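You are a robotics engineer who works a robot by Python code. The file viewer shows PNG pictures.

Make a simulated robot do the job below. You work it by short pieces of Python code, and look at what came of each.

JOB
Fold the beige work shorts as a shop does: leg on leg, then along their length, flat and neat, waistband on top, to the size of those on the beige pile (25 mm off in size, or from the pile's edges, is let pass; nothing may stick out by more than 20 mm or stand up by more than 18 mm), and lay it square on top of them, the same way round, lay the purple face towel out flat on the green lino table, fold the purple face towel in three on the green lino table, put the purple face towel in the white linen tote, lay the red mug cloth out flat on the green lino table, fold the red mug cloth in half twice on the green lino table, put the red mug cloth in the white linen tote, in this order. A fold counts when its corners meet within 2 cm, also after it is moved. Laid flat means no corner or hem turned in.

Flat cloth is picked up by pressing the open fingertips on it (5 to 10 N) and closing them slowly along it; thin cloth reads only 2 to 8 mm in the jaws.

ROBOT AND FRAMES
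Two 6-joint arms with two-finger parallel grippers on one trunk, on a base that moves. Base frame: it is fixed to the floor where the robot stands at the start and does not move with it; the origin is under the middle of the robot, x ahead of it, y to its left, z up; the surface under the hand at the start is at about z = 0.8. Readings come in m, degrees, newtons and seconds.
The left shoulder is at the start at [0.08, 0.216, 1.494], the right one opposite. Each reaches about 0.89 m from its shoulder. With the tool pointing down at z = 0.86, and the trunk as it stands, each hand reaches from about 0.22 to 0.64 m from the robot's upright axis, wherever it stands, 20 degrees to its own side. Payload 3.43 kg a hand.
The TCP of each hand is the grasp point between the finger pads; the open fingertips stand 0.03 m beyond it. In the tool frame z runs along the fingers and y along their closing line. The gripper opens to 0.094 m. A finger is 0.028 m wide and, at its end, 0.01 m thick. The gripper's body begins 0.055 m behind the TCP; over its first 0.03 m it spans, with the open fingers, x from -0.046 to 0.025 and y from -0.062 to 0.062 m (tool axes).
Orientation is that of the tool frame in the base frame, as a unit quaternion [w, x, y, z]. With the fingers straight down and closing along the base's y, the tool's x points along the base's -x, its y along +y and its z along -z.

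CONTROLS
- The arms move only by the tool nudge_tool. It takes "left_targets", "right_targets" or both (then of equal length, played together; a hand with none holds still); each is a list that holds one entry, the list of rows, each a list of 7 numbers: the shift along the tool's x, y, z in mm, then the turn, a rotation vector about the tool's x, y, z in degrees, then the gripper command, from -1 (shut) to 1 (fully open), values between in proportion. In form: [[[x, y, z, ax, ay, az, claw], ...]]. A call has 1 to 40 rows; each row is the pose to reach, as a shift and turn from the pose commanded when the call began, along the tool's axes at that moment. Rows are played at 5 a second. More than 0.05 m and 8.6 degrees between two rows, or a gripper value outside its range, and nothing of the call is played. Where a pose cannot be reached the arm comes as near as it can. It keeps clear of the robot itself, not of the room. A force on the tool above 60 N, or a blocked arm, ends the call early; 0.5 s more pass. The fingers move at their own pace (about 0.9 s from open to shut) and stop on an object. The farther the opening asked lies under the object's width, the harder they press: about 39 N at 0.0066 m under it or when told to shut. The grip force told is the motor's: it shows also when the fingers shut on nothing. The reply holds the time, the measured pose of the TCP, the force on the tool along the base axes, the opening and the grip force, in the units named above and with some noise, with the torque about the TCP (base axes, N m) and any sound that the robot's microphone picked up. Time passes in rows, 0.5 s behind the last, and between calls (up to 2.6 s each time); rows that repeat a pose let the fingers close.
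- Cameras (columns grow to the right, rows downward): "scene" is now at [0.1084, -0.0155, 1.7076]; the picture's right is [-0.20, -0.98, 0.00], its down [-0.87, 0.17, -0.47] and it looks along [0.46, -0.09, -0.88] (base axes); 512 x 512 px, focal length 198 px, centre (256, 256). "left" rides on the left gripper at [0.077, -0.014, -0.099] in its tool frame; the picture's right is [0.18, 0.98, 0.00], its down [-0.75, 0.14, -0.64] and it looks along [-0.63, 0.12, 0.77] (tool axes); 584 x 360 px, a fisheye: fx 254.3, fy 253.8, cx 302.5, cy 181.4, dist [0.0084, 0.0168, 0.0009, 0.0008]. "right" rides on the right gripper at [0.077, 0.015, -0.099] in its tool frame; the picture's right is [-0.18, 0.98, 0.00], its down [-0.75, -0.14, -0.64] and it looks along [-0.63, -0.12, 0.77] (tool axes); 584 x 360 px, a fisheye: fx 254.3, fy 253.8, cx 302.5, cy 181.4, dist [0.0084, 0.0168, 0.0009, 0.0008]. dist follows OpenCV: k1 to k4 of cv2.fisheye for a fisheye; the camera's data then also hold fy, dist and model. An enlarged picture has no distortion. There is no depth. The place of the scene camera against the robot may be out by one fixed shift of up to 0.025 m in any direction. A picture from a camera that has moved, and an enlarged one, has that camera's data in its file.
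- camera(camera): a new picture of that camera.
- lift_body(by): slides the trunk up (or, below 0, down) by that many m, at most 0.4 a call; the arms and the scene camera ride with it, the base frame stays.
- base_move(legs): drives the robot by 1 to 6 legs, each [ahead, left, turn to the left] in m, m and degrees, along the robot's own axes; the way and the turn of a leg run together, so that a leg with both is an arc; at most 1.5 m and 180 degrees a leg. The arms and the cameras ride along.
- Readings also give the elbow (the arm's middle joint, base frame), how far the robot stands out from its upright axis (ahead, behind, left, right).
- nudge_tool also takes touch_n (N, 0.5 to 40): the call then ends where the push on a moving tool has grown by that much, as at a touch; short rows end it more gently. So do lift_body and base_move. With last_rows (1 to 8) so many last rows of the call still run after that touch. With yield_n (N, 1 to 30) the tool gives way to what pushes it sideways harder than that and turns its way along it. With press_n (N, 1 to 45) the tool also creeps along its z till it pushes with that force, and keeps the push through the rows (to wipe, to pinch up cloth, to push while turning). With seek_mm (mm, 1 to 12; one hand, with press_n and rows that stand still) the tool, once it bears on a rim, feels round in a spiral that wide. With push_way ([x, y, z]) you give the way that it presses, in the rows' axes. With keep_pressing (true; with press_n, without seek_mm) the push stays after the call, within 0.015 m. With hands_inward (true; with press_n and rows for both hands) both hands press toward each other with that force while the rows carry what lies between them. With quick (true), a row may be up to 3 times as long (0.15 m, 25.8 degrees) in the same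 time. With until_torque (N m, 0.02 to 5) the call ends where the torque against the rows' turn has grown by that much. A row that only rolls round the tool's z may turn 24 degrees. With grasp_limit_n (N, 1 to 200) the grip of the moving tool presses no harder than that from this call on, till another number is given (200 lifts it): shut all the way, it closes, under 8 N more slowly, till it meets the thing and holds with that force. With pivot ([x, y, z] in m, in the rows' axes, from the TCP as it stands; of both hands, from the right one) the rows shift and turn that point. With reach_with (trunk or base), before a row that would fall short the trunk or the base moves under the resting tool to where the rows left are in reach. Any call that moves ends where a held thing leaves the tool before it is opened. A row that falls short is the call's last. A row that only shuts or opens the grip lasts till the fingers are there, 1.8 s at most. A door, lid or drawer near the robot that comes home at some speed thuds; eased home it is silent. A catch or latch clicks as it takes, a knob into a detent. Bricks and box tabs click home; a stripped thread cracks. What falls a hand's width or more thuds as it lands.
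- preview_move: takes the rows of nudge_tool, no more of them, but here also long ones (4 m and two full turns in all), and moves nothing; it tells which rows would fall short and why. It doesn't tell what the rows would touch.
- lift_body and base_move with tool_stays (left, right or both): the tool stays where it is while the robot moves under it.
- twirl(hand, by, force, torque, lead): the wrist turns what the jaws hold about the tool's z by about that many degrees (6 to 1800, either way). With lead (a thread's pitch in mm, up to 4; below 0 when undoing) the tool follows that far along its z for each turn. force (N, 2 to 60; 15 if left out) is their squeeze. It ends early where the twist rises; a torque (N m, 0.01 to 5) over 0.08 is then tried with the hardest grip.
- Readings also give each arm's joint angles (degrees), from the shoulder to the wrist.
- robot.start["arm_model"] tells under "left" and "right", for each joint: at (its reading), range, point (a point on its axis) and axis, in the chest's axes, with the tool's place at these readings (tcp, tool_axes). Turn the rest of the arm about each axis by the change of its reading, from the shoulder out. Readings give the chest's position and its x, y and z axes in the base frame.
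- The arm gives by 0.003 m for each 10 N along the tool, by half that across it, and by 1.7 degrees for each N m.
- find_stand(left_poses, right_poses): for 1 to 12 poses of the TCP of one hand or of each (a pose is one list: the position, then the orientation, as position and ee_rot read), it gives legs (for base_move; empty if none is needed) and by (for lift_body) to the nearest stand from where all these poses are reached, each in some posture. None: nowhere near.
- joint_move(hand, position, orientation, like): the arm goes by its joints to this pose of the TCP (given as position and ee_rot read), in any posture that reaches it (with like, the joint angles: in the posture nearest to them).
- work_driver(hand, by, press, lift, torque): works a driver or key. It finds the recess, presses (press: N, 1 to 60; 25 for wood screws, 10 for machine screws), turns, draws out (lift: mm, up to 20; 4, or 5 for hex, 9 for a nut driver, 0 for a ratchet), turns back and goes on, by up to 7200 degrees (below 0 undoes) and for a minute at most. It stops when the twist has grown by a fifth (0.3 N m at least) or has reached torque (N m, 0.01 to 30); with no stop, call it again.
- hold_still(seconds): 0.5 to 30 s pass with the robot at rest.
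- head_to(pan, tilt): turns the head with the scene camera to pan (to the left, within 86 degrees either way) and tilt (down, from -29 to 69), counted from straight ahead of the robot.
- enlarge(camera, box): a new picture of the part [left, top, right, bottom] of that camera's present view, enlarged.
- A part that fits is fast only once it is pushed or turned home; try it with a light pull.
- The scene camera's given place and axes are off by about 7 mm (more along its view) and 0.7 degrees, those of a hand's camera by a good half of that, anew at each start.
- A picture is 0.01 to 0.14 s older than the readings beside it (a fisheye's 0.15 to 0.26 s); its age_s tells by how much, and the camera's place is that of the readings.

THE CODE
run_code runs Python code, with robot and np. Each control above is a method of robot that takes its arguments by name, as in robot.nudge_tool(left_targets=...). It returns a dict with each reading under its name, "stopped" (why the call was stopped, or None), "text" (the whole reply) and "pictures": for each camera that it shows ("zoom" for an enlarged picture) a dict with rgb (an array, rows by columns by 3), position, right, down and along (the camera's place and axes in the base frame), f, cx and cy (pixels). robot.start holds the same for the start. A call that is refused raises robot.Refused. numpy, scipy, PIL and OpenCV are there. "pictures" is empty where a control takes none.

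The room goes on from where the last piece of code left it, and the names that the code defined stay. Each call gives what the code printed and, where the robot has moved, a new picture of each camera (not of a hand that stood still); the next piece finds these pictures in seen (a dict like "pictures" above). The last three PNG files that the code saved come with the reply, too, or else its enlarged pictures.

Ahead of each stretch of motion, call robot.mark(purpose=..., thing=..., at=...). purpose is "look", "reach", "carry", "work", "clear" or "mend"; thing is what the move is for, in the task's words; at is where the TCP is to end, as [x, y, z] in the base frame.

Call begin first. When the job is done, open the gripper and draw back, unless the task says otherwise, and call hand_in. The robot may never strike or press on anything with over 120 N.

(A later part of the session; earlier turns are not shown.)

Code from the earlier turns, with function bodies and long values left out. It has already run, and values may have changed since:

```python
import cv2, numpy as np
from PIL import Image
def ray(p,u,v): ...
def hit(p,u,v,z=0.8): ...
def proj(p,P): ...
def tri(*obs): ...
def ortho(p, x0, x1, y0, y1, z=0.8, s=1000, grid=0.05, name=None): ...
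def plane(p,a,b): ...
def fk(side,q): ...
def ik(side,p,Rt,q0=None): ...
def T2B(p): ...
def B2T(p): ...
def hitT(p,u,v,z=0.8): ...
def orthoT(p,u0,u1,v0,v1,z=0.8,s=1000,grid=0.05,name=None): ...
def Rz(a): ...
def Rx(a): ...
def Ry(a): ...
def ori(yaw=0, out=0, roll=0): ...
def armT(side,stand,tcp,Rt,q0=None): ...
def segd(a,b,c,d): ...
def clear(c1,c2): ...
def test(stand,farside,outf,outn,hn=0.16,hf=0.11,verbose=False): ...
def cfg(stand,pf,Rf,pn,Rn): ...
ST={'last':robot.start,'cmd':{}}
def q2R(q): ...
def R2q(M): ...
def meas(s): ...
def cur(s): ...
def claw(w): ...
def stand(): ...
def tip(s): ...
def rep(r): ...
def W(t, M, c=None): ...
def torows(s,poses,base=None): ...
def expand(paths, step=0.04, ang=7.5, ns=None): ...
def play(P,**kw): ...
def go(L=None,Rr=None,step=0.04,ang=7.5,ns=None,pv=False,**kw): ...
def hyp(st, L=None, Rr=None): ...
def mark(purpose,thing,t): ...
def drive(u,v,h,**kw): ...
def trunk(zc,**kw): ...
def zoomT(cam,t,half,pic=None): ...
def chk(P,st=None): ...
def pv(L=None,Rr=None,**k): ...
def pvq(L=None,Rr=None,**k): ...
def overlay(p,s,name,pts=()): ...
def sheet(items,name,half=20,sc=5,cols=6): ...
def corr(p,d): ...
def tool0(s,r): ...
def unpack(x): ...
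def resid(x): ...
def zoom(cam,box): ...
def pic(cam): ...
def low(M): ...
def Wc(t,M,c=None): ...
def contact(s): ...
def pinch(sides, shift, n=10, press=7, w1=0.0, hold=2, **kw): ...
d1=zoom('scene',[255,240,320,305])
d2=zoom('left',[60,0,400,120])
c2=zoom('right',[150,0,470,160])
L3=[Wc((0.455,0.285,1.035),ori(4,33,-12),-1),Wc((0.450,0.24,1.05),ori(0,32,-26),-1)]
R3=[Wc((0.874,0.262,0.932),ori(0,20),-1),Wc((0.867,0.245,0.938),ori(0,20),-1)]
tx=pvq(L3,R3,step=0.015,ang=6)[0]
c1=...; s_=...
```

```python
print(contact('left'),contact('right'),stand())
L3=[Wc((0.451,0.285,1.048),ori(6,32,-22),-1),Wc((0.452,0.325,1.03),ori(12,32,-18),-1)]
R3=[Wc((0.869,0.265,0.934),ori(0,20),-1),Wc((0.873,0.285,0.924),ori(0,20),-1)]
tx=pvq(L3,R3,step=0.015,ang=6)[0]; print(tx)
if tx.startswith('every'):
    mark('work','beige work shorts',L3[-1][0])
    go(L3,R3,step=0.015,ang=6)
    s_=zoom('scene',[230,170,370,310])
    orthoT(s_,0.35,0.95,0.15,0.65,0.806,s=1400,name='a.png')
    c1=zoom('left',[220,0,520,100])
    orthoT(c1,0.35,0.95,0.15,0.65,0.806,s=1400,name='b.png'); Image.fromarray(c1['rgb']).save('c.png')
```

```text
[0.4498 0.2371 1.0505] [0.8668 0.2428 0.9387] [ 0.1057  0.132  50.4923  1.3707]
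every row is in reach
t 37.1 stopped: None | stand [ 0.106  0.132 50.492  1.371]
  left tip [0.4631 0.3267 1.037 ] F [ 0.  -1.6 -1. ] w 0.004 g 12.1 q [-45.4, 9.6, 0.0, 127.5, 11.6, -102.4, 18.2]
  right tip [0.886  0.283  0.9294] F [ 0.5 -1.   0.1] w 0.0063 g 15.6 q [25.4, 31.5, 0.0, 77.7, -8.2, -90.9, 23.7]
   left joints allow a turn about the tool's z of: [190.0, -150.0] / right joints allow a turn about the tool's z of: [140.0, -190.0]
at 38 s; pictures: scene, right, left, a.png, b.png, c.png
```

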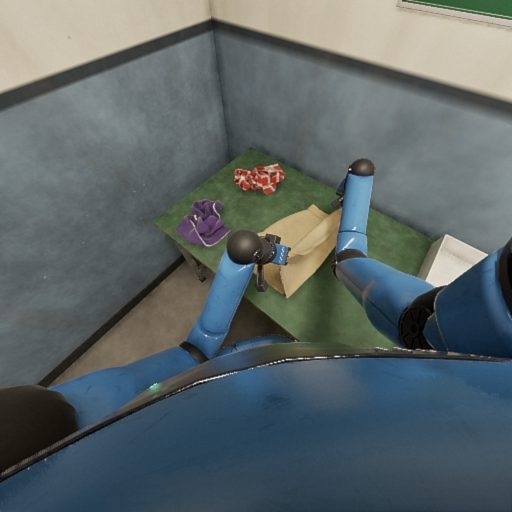

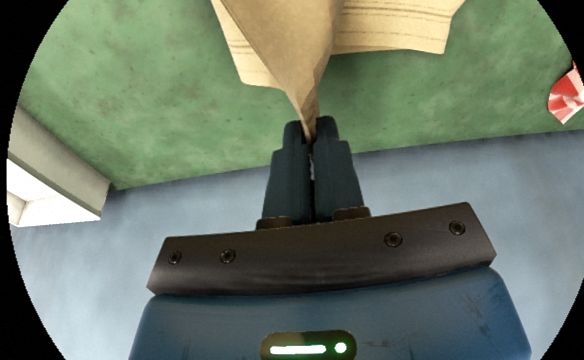

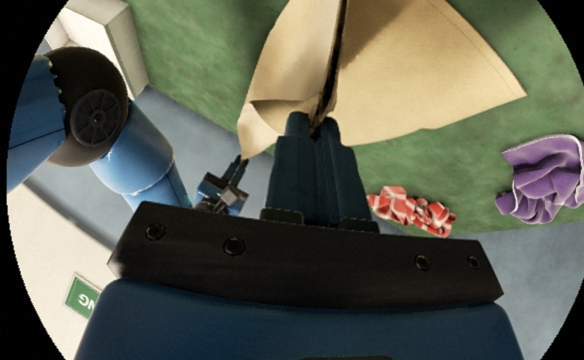

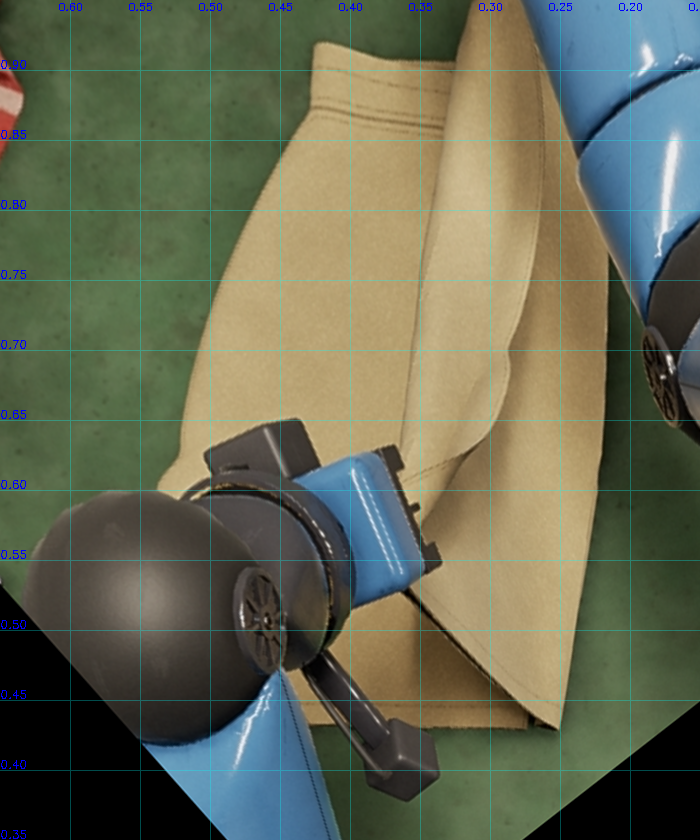

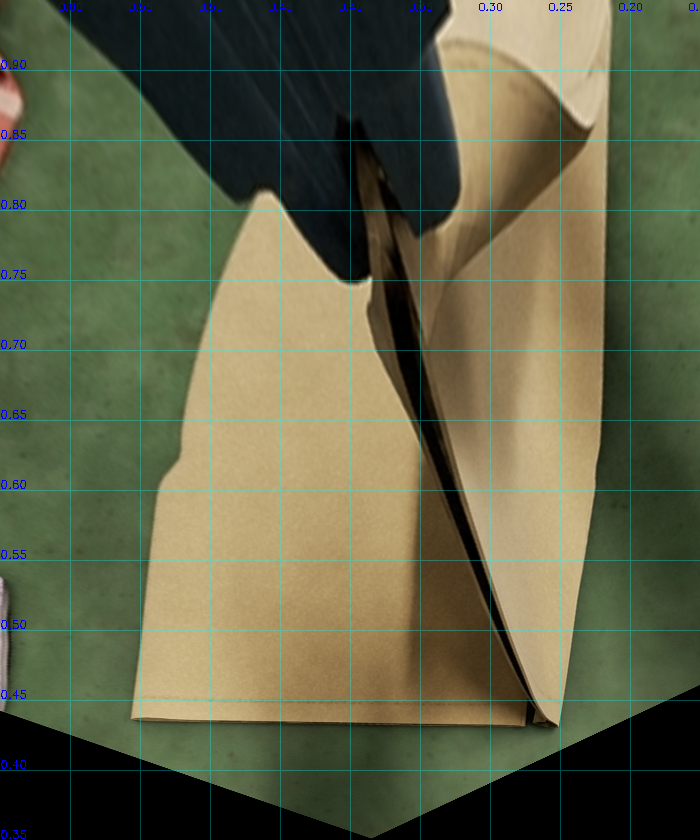

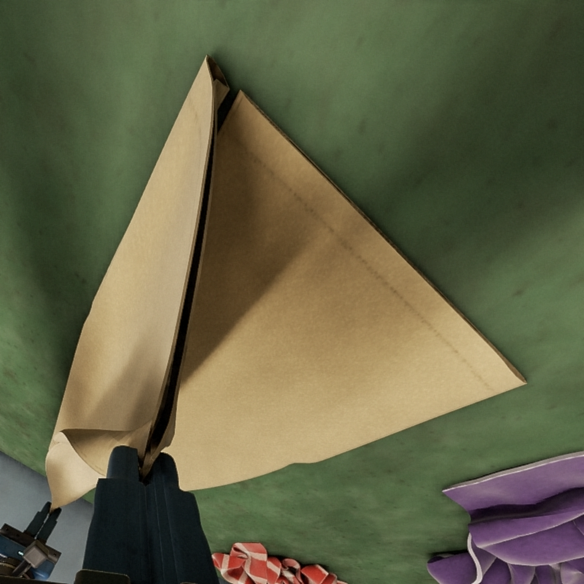

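```python
L3=[Wc((0.454,0.40,0.998),ori(22,32,-18),-1),Wc((0.456,0.46,0.937),ori(32,32,-18),-1)]
R3=[Wc((0.877,0.322,0.912),ori(0,21),-1),Wc((0.881,0.354,0.885),ori(0,23),-1)]
tx=pvq(L3,R3,step=0.018,ang=6)[0]; print(tx)
def look1():
    global s_,c1
    s_=zoom('scene',[220,170,370,320])
    orthoT(s_,0.35,0.95,0.15,0.65,0.806,s=1400,name='a.png')
    c1=zoom('left',[60,0,460,100]); Image.fromarray(c1['rgb']).save('b.png')
    d1=zoom('scene',[250,235,320,305]); Image.fromarray(d1['rgb']).resize((800,800),Image.BICUBIC).save('c.png')
if tx.startswith('every'):
    mark('work','beige work shorts',L3[-1][0])
    go(L3,R3,step=0.018,ang=6)
    look1()
```

```text
every row is in reach
t 40.4 stopped: None | stand [ 0.106  0.132 50.492  1.371]
  left tip [0.4649 0.4655 0.9448] F [ 1.3 -1.2 -0.9] w 0.004 g 11.4 q [-30.7, 3.9, 0.0, 115.2, 8.5, -83.7, 19.2]
  right tip [0.8935 0.3526 0.8918] F [-1.5  0.4 -1. ] w 0.0063 g 15.9 q [18.9, 35.9, 0.0, 62.4, -11.7, -78.5, 31.7]
   left joints allow a turn about the tool's z of: [190.0, -150.0] / right joints allow a turn about the tool's z of: [140.0, -200.0]
at 41 s; pictures: scene, right, left, a.png, b.png, c.png
```

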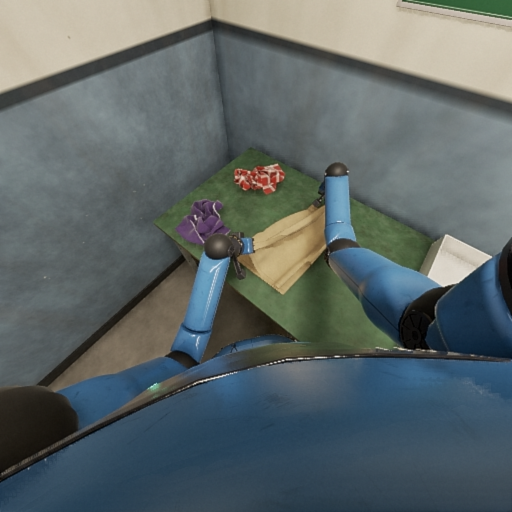

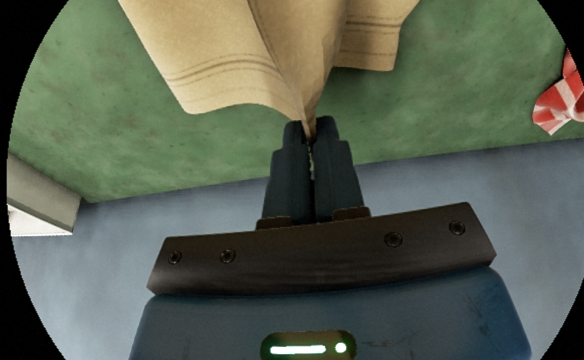

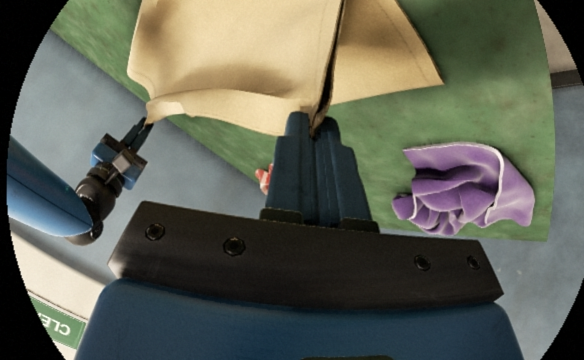

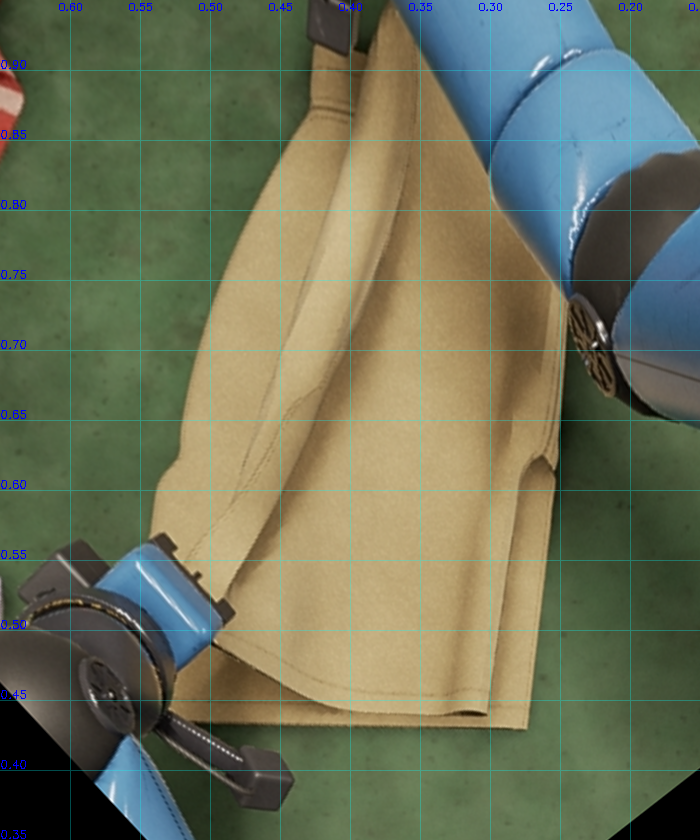

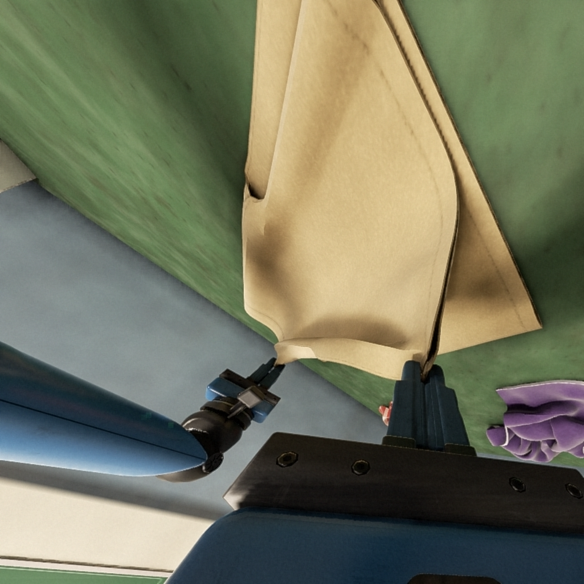

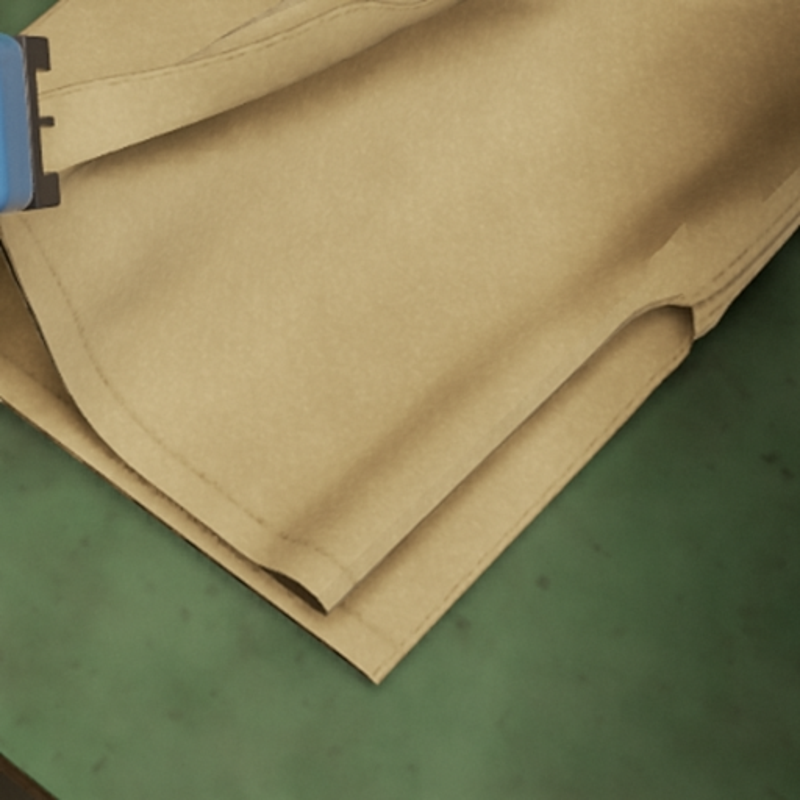

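```python
L3=[Wc((0.454,0.375,1.0),ori(20,32,-20),-1),Wc((0.452,0.315,1.04),ori(10,32,-22),-1),Wc((0.451,0.272,1.054),ori(4,32,-24),-1)]
R3=[Wc((0.877,0.32,0.91),ori(0,21),-1),Wc((0.871,0.285,0.928),ori(0,20),-1),Wc((0.867,0.262,0.937),ori(0,20),-1)]
tx=pvq(L3,R3,step=0.02,ang=6)[0]; print(tx)
def look2():
    global s_,c1
    c1=zoom('left',[220,0,520,100])
    orthoT(c1,0.38,0.78,0.15,0.45,0.806,s=2200,grid=0.02,name='a.png'); Image.fromarray(c1['rgb']).save('b.png')
    d1=zoom('scene',[255,235,325,305]); Image.fromarray(d1['rgb']).resize((800,800),Image.BICUBIC).save('c.png')
if tx.startswith('every'):
    mark('mend','beige work shorts',L3[-1][0])
    go(L3,R3,step=0.02,ang=6)
    look2()
```

```text
every row is in reach
t 43.9 stopped: None | stand [ 0.106  0.132 50.492  1.371]
  left tip [0.4629 0.2725 1.0612] F [ 3.   1.7 -0.4] w 0.004 g 11.9 q [-48.2, 11.9, 0.0, 128.2, 19.8, -104.4, 19.8]
  right tip [0.8798 0.2594 0.9428] F [-1.3  0.5  0.4] w 0.0063 g 15.8 q [27.5, 29.6, 0.0, 83.5, -7.5, -94.4, 21.1]
   left joints allow a turn about the tool's z of: [190.0, -150.0] / right joints allow a turn about the tool's z of: [150.0, -190.0]
at 45 s; pictures: scene, right, left, a.png, b.png, c.png
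```

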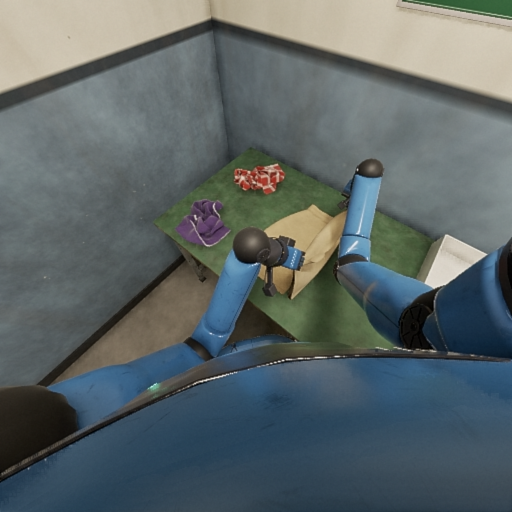

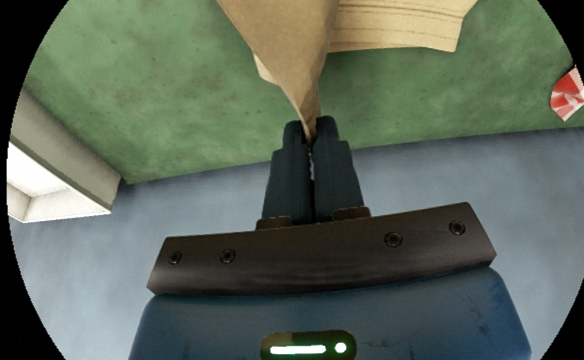

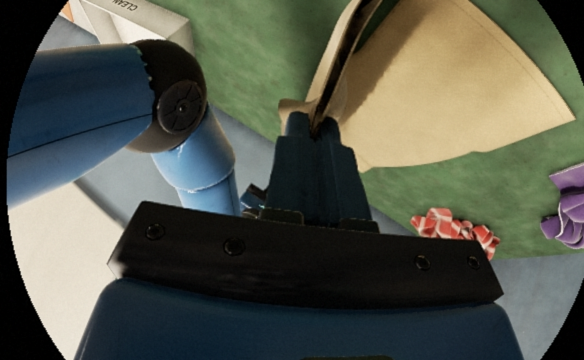

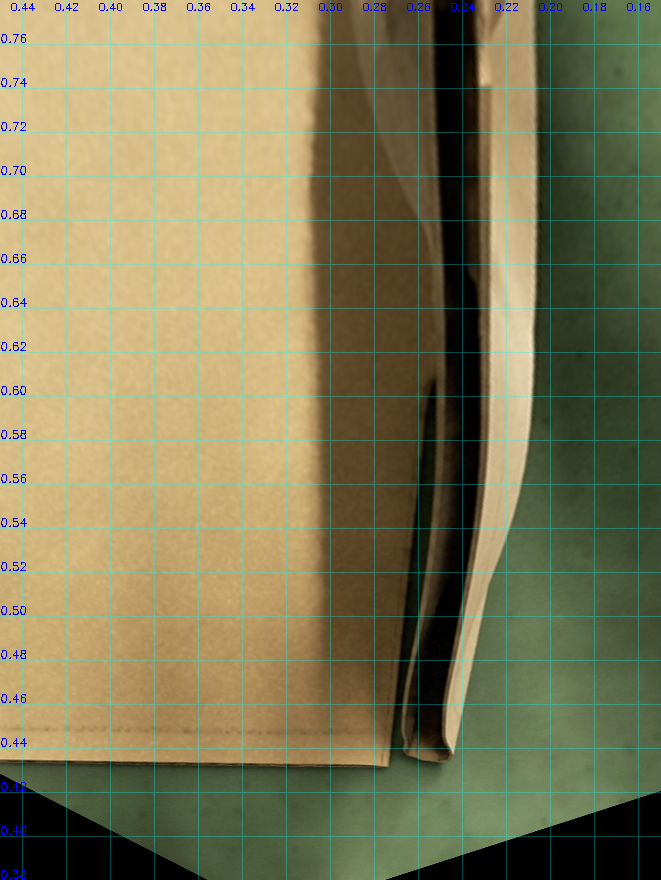

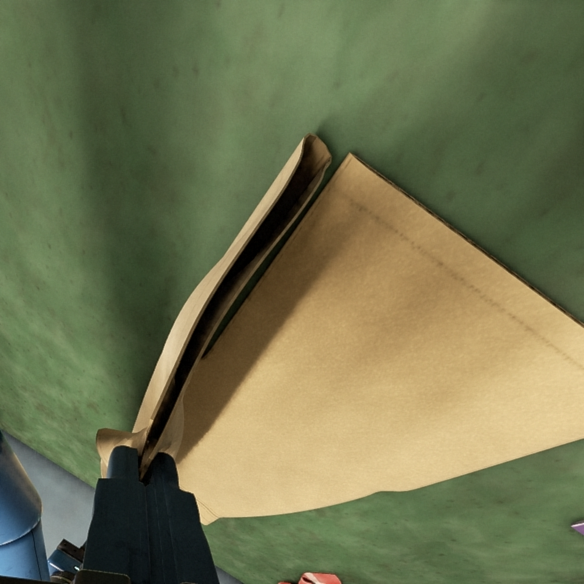

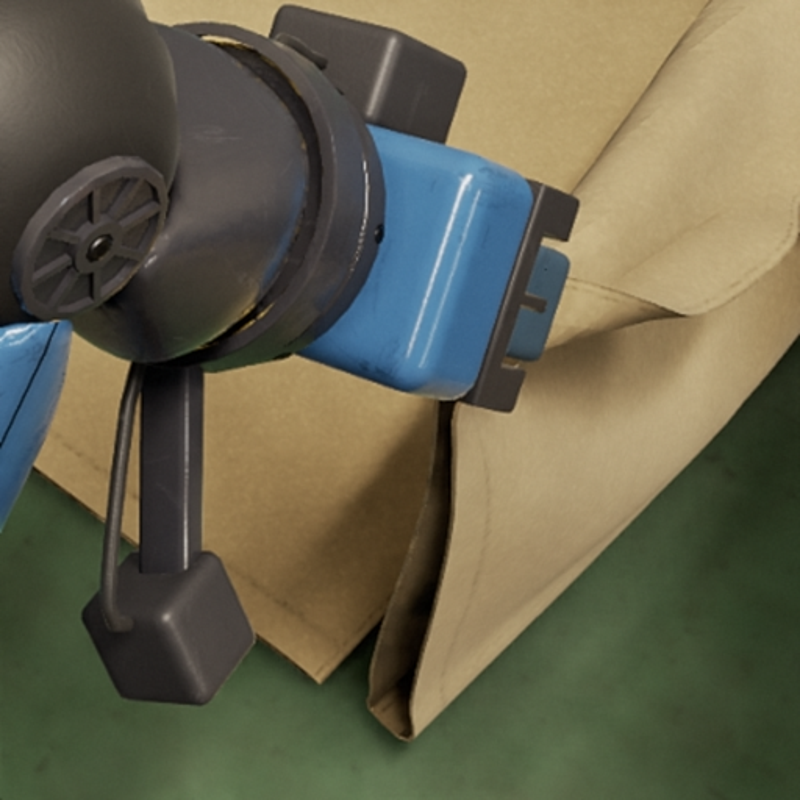

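```python
L3=[Wc((0.451,0.31,1.047),ori(10,32,-21),-1),Wc((0.452,0.35,1.022),ori(16,32,-18),-1)]
R3=[Wc((0.869,0.28,0.93),ori(0,20),-1),Wc((0.874,0.298,0.916),ori(0,20),-1)]
mark('work','beige work shorts',L3[-1][0])
go(L3,R3,step=0.015,ang=6)
look2()
```

```text
t 46.9 stopped: None | stand [ 0.106  0.132 50.492  1.371]
  left tip [0.4622 0.353  1.0295] F [ 1.6 -0.2 -1.1] w 0.004 g 12.0 q [-42.5, 8.7, 0.0, 127.1, 10.8, -100.9, 18.7]
  right tip [0.8867 0.2963 0.922 ] F [-0.4  0.1 -0.8] w 0.0063 g 15.4 q [24.2, 32.4, 0.0, 74.9, -8.5, -89.1, 25.0]
   left joints allow a turn about the tool's z of: [190.0, -150.0] / right joints allow a turn about the tool's z of: [140.0, -190.0]
at 48 s; pictures: scene, right, left, a.png, b.png, c.png
```

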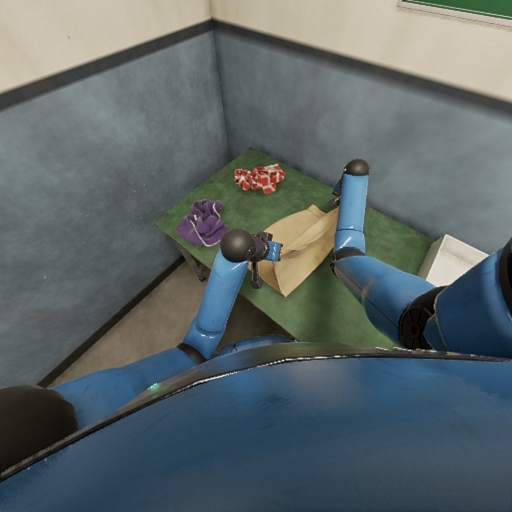

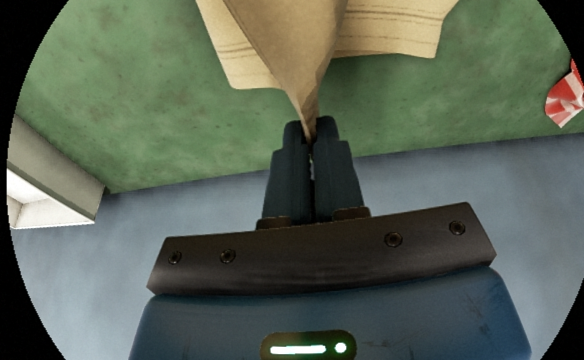

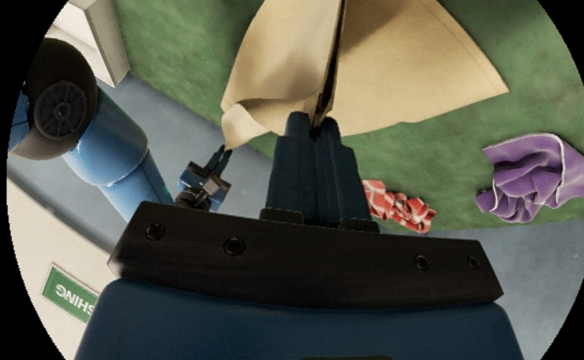

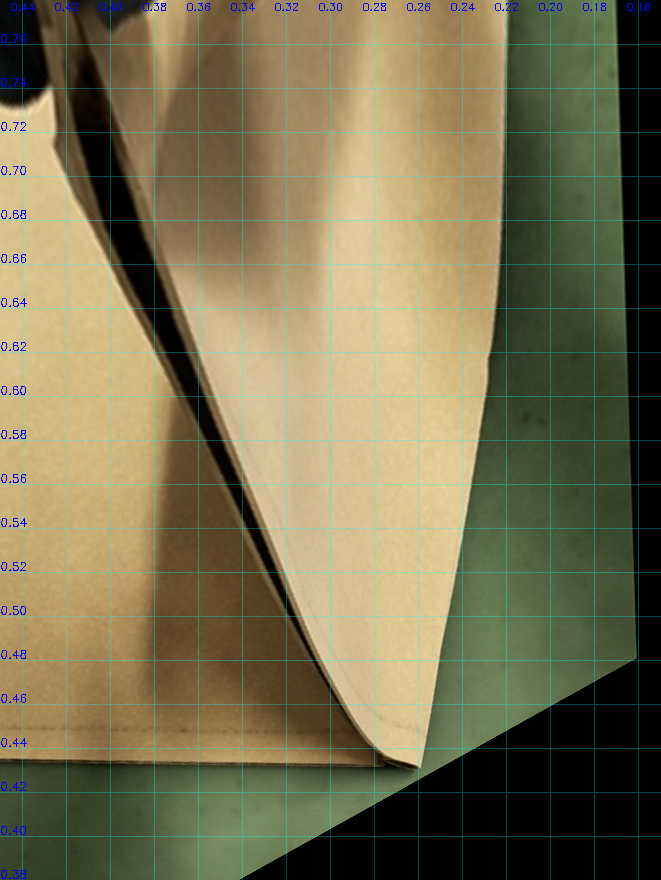

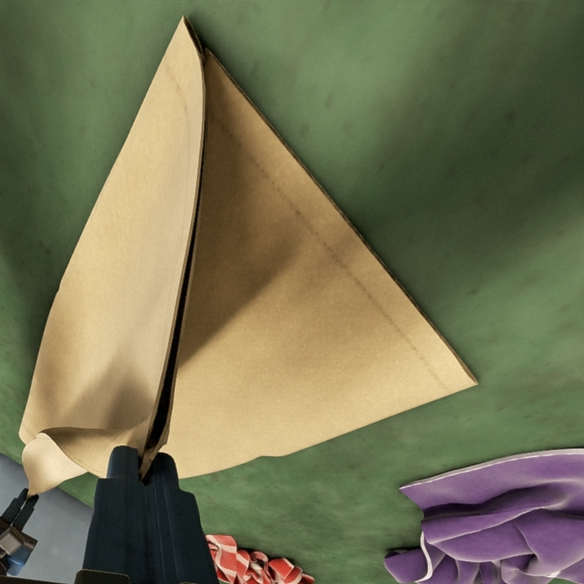

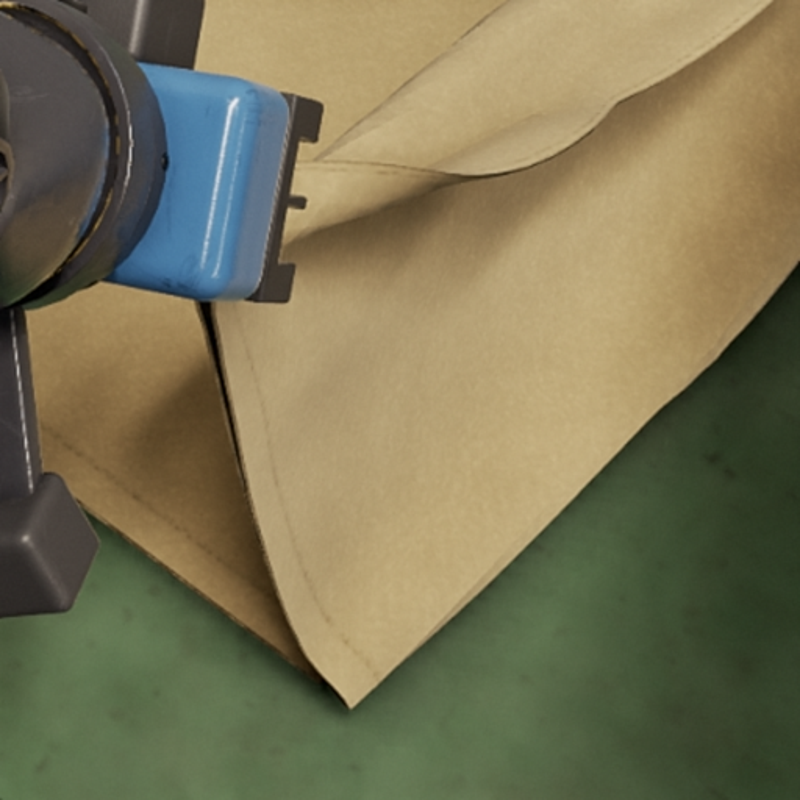

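```python
L3=[Wc((0.454,0.405,0.952),ori(26,32,-18),-1),Wc((0.456,0.458,0.885),ori(36,32,-18),-1)]
R3=[Wc((0.879,0.33,0.885),ori(0,22),-1),Wc((0.883,0.357,0.854),ori(0,24),-1)]
mark('work','beige work shorts',L3[-1][0])
go(L3,R3,step=0.018,ang=6)
look1()
```

```text
t 50.2 stopped: None | stand [ 0.105  0.132 50.492  1.371]
  left tip [0.4636 0.4642 0.8927] F [ 1.5 -1.2  2.2] w 0.004 g 11.5 q [-32.3, 0.8, 0.0, 109.0, 5.3, -73.6, 23.1]
  right tip [0.8951 0.3558 0.8605] F [-0.6 -0.5  0.6] w 0.0063 g 15.5 q [18.5, 36.1, 0.0, 56.1, -12.8, -71.8, 33.8]
   left joints allow a turn about the tool's z of: [190.0, -140.0] / right joints allow a turn about the tool's z of: [130.0, -200.0]
at 51 s; pictures: scene, right, left, a.png, b.png, c.png
```

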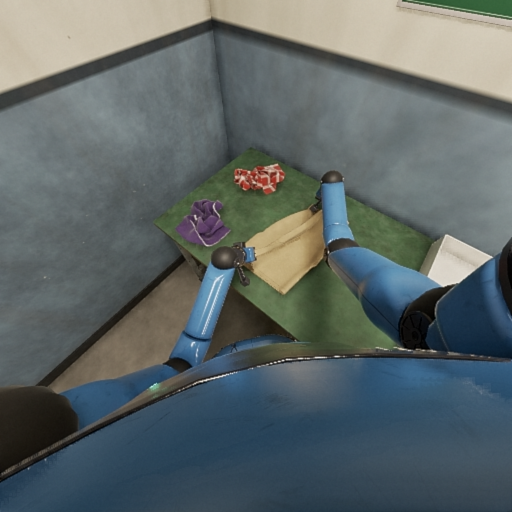

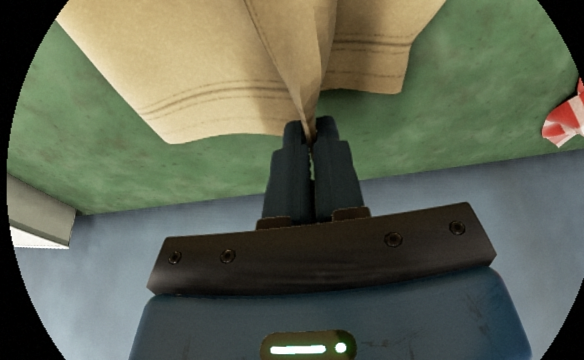

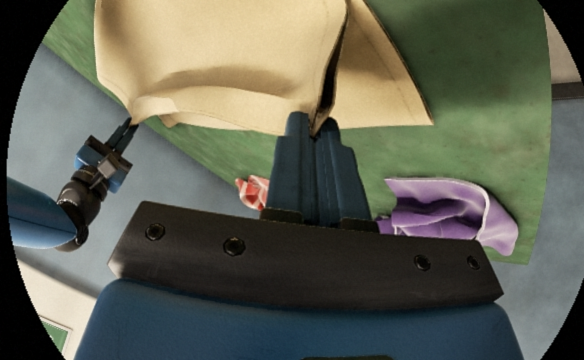

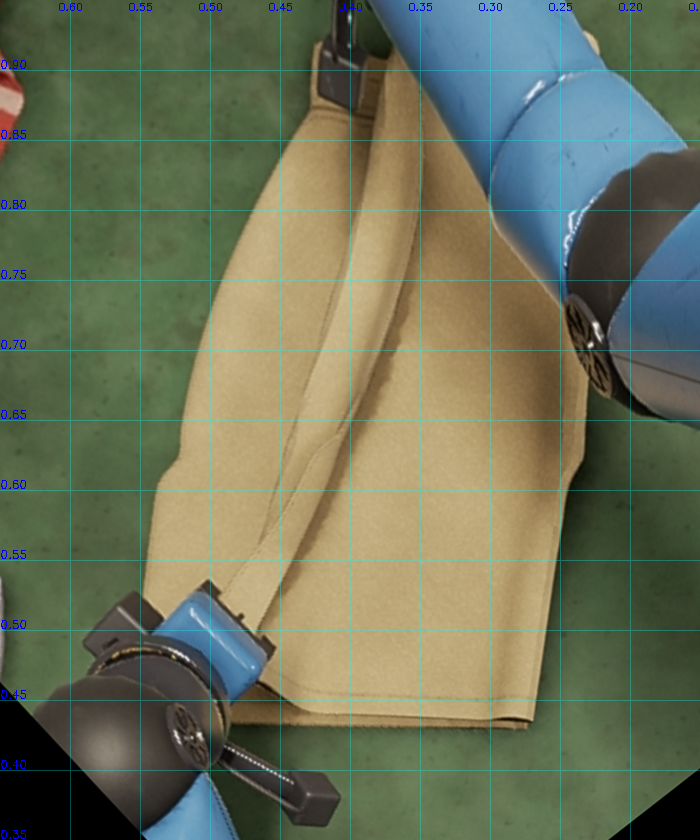

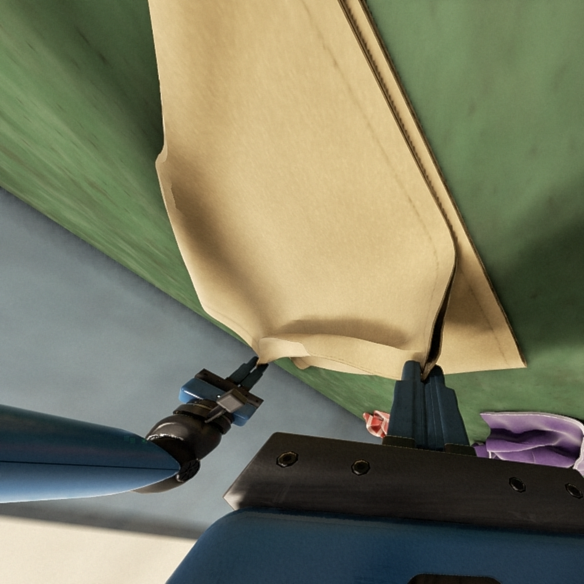

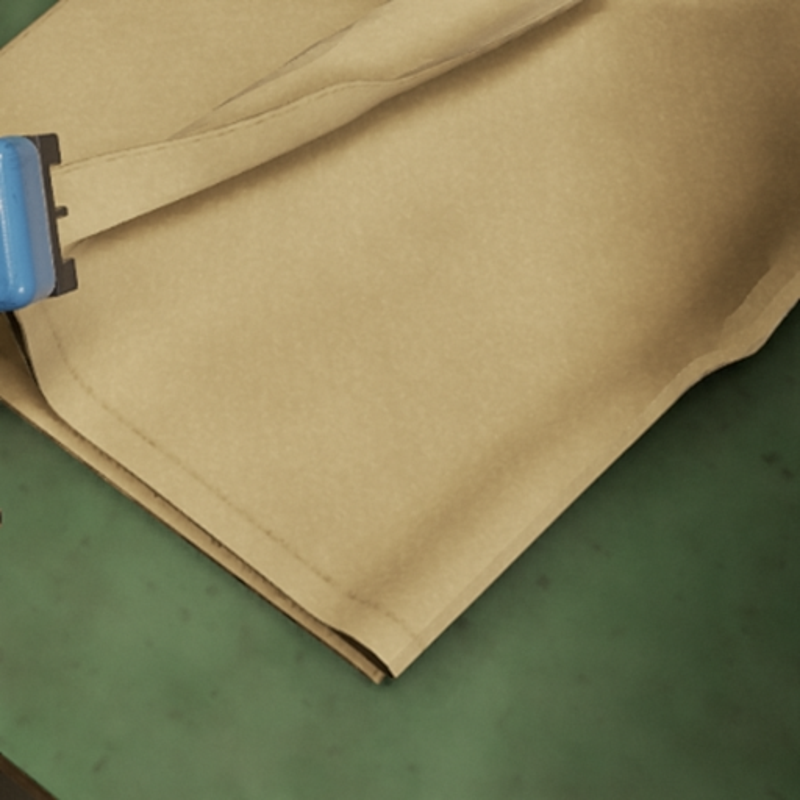

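```python
MLe=ori(44,30,-10); MRe=ori(0,27)
L3=[Wc((0.456,0.488,0.843),ori(42,31,-14),-1),Wc((0.456,0.499,0.818),MLe,-1)]
R3=[Wc((0.885,0.374,0.833),ori(0,26),-1),Wc((0.886,0.381,0.817),MRe,-1)]
mark('work','beige work shorts',L3[-1][0])
go(L3,R3,step=0.015,ang=6)
pl,Ml=cur('left'); pr,Mr=cur('right')
mark('clear','beige work shorts',pl)
yl=Ml[:,1].copy(); yl[2]=0
go([(pl+yl*0.033+[0,0,0.004],Ml,claw(0.07))]*2,[(pr+Mr[:,1]*0.033,Mr,claw(0.07))]*2,ns=[5,1])
look1()
```

```text
t 52.5 stopped: None | stand [ 0.105  0.132 50.492  1.371]
  left tip [0.4636 0.506  0.8263] F [ 3.5 -1.2  1.1] w 0.004 g 11.6 q [-32.4, 4.2, 0.0, 95.0, -5.2, -67.8, 29.1]
  right tip [0.897  0.3794 0.8251] F [-1.5  0.4 -0.4] w 0.0063 g 15.9 q [16.0, 39.4, 0.0, 42.9, -16.8, -60.5, 40.0]
   left joints allow a turn about the tool's z of: [200.0, -140.0] / right joints allow a turn about the tool's z of: [130.0, -210.0]
t 54.0 stopped: None | stand [ 0.106  0.132 50.492  1.371]
  left tip [0.4408 0.5286 0.8299] F [0.9 0.1 0.3] w 0.0703 g 0.1 q [-27.8, 2.2, 0.0, 98.1, -2.3, -69.1, 24.1]
  right tip [0.8977 0.413  0.8248] F [0.2 1.  0.2] w 0.0696 g 0.1 q [13.3, 47.2, 0.0, 28.0, -19.3, -54.8, 45.6]
   left joints allow a turn about the tool's z of: [190.0, -140.0] / right joints allow a turn about the tool's z of: [120.0, -210.0]
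at 54 s; pictures: scene, right, left, a.png, b.png, c.png
```

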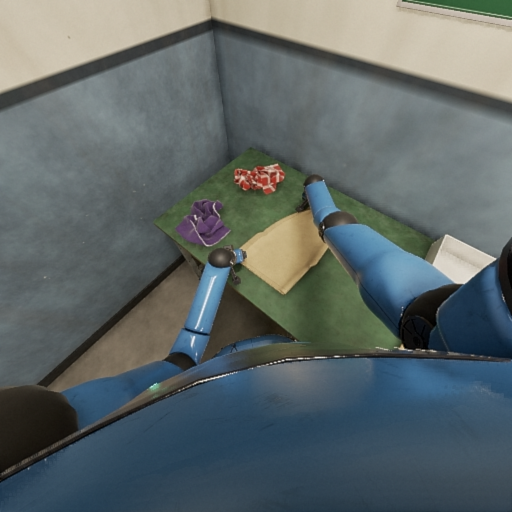

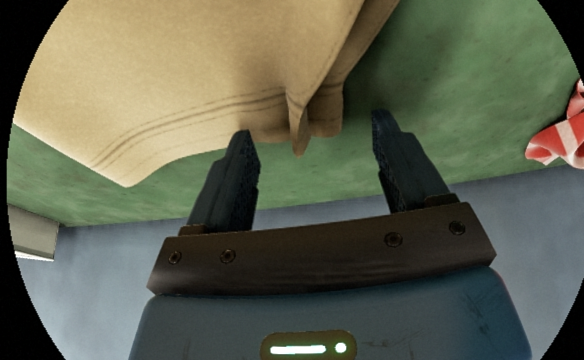

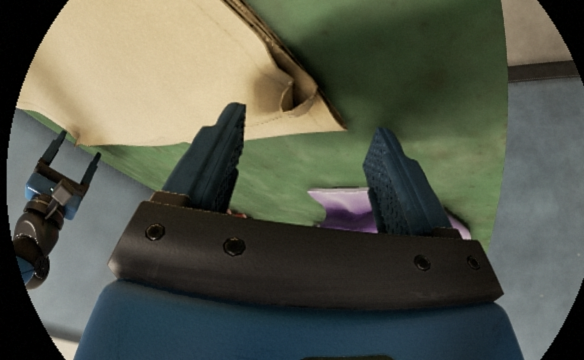

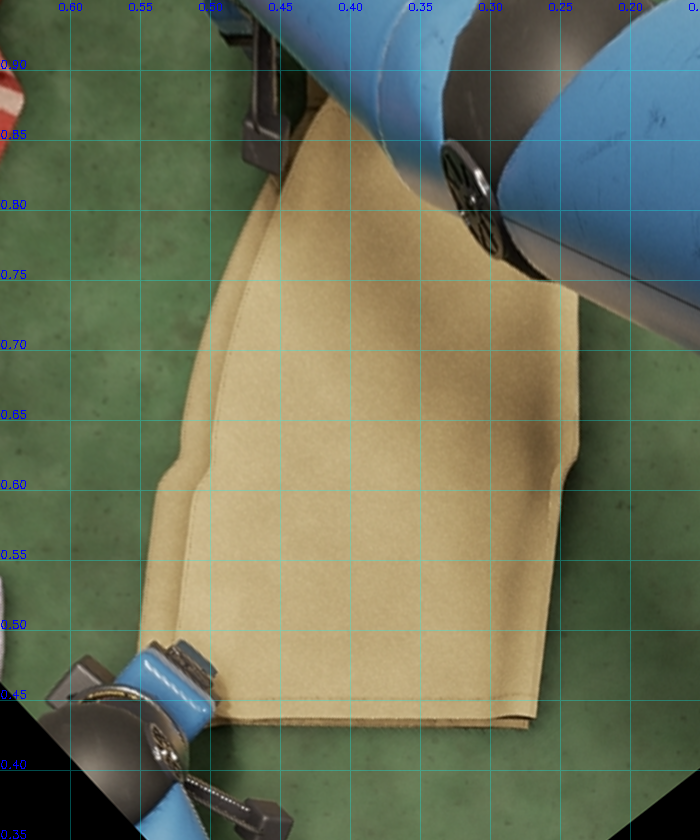

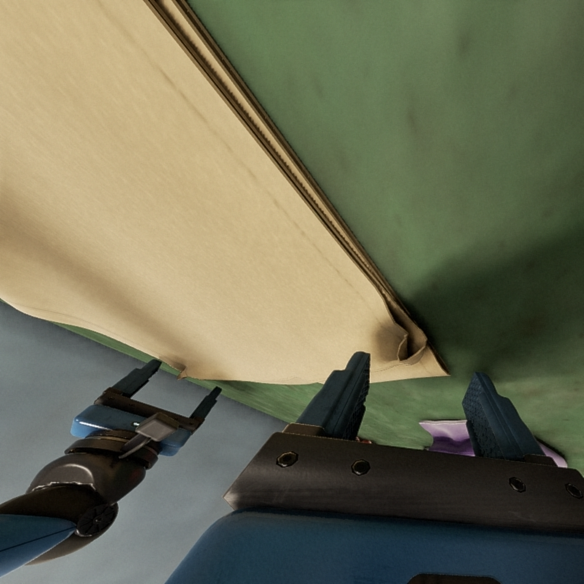

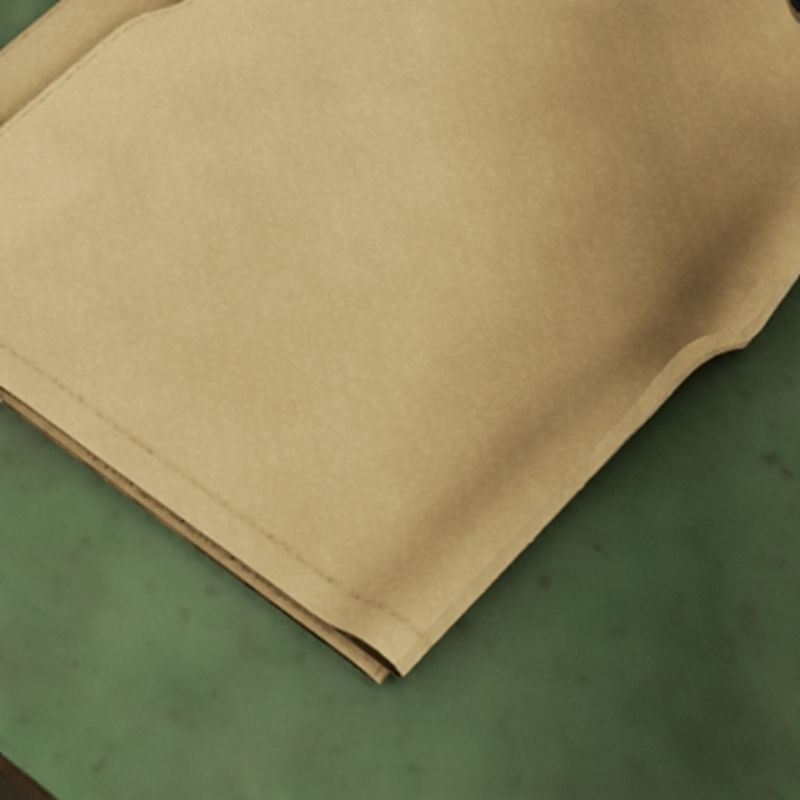

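```python
e1=zoom('left',[220,40,360,180]); e2=zoom('right',[230,50,380,200]); e3=zoom('left',[30,90,150,210])
```

```text
at 54 s; pictures: 121_zoom.png, 122_zoom.png, 123_zoom.png
```

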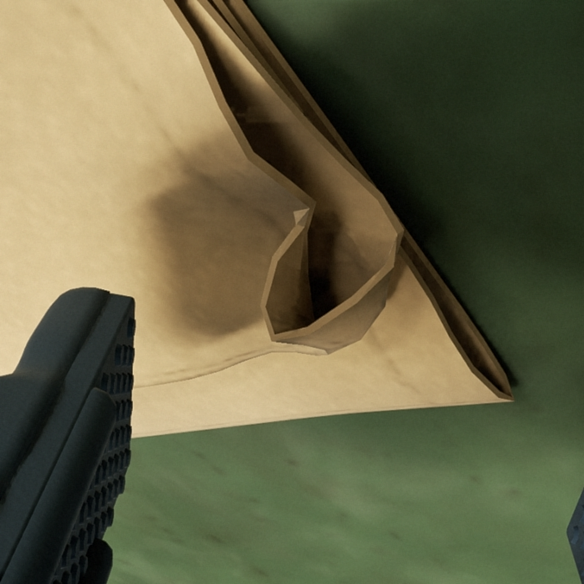

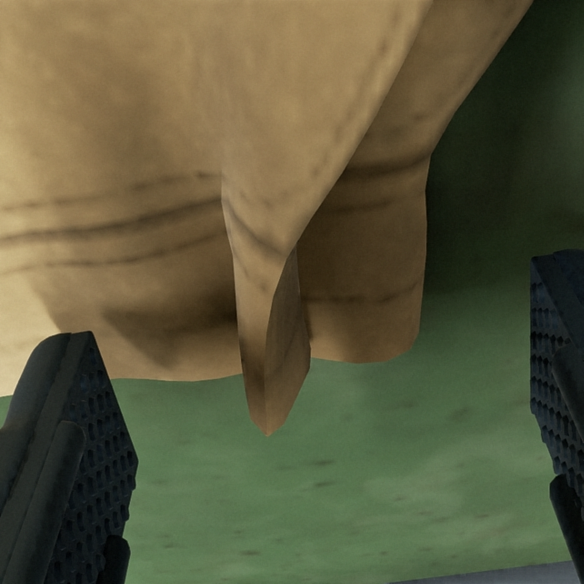

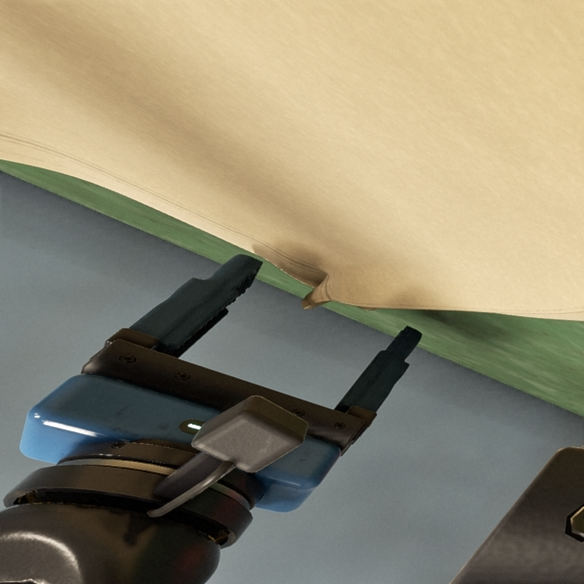

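```python
print('hem base',hitT(e1,400,235,0.809),hitT(e1,310,205,0.815),'top',hitT(e1,275,340,0.83),'lower corner',hitT(e1,512,399,0.802),'side',hitT(e1,200,372,0.809))
print('waist base',hitT(e2,222,180,0.81),hitT(e2,310,350,0.81),'lower',hitT(e2,415,350,0.806),hitT(e2,428,160,0.805))
def Wf(t,M,w,sg):   # waypoint from the low corner of one finger's inner face (sg=-1: finger on the tool's -y side)
    return Wc(np.array(t,float)-sg*M[:,1]*w/2,M,claw(w))
def fing(s,sg):
    p,M=meas(s); return contact(s)+sg*M[:,1]*ST['last'][s+'_gripper_width']/2
print(fing('left',-1),fing('left',1),fing('right',-1))
M1=ori(25,25,6); M2=ori(0,30,8)
Lp=[Wf((0.449,0.503,0.813),ori(35,28,2),0.07,-1),Wf((0.444,0.528,0.8115),M1,0.07,-1),Wf((0.441,0.553,0.8115),M1,0.07,-1)]
Rp=[Wf((0.884,0.383,0.814),ori(0,28,3),0.07,-1),Wf((0.884,0.405,0.813),M2,0.06,-1),Wf((0.884,0.428,0.812),ori(0,31,12),0.05,-1)]
tx,P=pvq(Lp,Rp,step=0.012,ang=6);print(tx);chk(P)
```

```text
hem base [0.4301 0.5121 0.809 ] [0.4342 0.4986 0.815 ] top [0.441 0.506 0.83 ] lower corner [0.4379 0.559  0.802 ] side [0.4879 0.5267 0.809 ]
waist base [0.8652 0.4041 0.81  ] [0.9124 0.4106 0.81  ] lower [0.9245 0.4312 0.806 ] [0.874  0.4347 0.805 ]
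[0.4569 0.4944 0.8293] [0.409  0.5443 0.8168] [0.8852 0.3782 0.8184]
every row is in reach
0 [-28.   3.  97.  -4. -70.  21.] 0.0 [ 13.  47.  28. -19. -54.  46.] 0.0 clear 0.240 elb 1.01 1.15
1 [-29.   4.  95.  -7. -71.  17.] 0.0 [ 13.  46.  30. -19. -54.  46.] 0.0 clear 0.232 elb 1.01 1.14
2 [-30.   5.  94.  -9. -73.  14.] 0.0 [ 13.  44.  32. -18. -54.  46.] 0.0 clear 0.225 elb 1.01 1.14
3 [-28.   6.  93.  -8. -73.   9.] 0.0 [ 13.  44.  34. -17. -53.  46.] 0.0 clear 0.230 elb 1.01 1.13
4 [-27.   7.  92.  -7. -74.   4.] 0.0 [ 13.  43.  35. -16. -52.  46.] 0.0 clear 0.235 elb 1.02 1.13
5 [-26.   8.  91.  -6. -74.  -1.] 0.0 [ 13.  42.  36. -16. -50.  47.] 0.0 clear 0.241 elb 1.02 1.13
6 [-25.   9.  91.  -5. -74.  -2.] 0.0 [ 13.  42.  35. -15. -49.  47.] 0.0 clear 0.247 elb 1.02 1.13
7 [-23.   9.  90.  -5. -74.  -3.] 0.0 [ 13.  42.  35. -15. -48.  48.] 0.0 clear 0.254 elb 1.02 1.13
8 [-22.  10.  89.  -4. -74.  -4.] 0.0 [ 13.  43.  34. -14. -46.  48.] 0.0 clear 0.260 elb 1.02 1.13
at 54 s; pictures: scene
```

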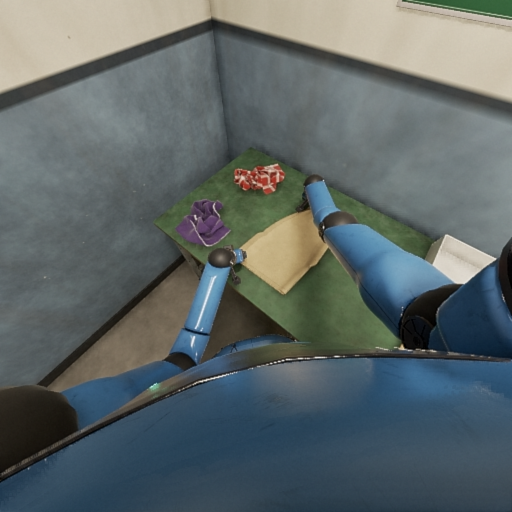

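```python
M1=ori(20,22,6)
Lp=[Wf((0.444,0.487,0.815),ori(30,26,2),0.07,-1),Wf((0.438,0.515,0.8115),M1,0.07,-1),Wf((0.436,0.548,0.8105),M1,0.07,-1)]
Rp=[Wf((0.884,0.386,0.815),ori(0,28,3),0.07,-1),Wf((0.884,0.41,0.8135),M2,0.06,-1),Wf((0.884,0.434,0.812),ori(0,31,12),0.05,-1)]
print(pvq(Lp,Rp,step=0.012,ang=6)[0])
mark('work','beige work shorts',Lp[-1][0])
go(Lp,Rp,step=0.012,ang=6)
e1=zoom('left',[160,20,360,220]); e2=zoom('right',[180,30,380,230])
s_=zoom('scene',[220,170,370,320]); orthoT(s_,0.35,0.95,0.15,0.65,0.806,s=1400,name='a.png')
Image.fromarray(e1['rgb']).save('b.png');Image.fromarray(e2['rgb']).save('c.png')
```

```text
every row is in reach
t 56.4 stopped: None | stand [ 0.105  0.132 50.492  1.371]
  left tip [0.4358 0.5823 0.8201] F [ 1.3 -0.6 -2. ] w 0.0703 g 0.0 q [-22.2, 10.3, 0.0, 89.2, -2.6, -76.6, -9.3]
  right tip [0.8952 0.4559 0.8258] F [-0.4 -1.4  0. ] w 0.0498 g 0.4 q [12.3, 43.0, 0.0, 34.0, -13.8, -46.0, 48.2]
   left joints allow a turn about the tool's z of: [160.0, -180.0] / right joints allow a turn about the tool's z of: [120.0, -220.0]
at 56 s; pictures: scene, right, left, a.png, b.png, c.png
```

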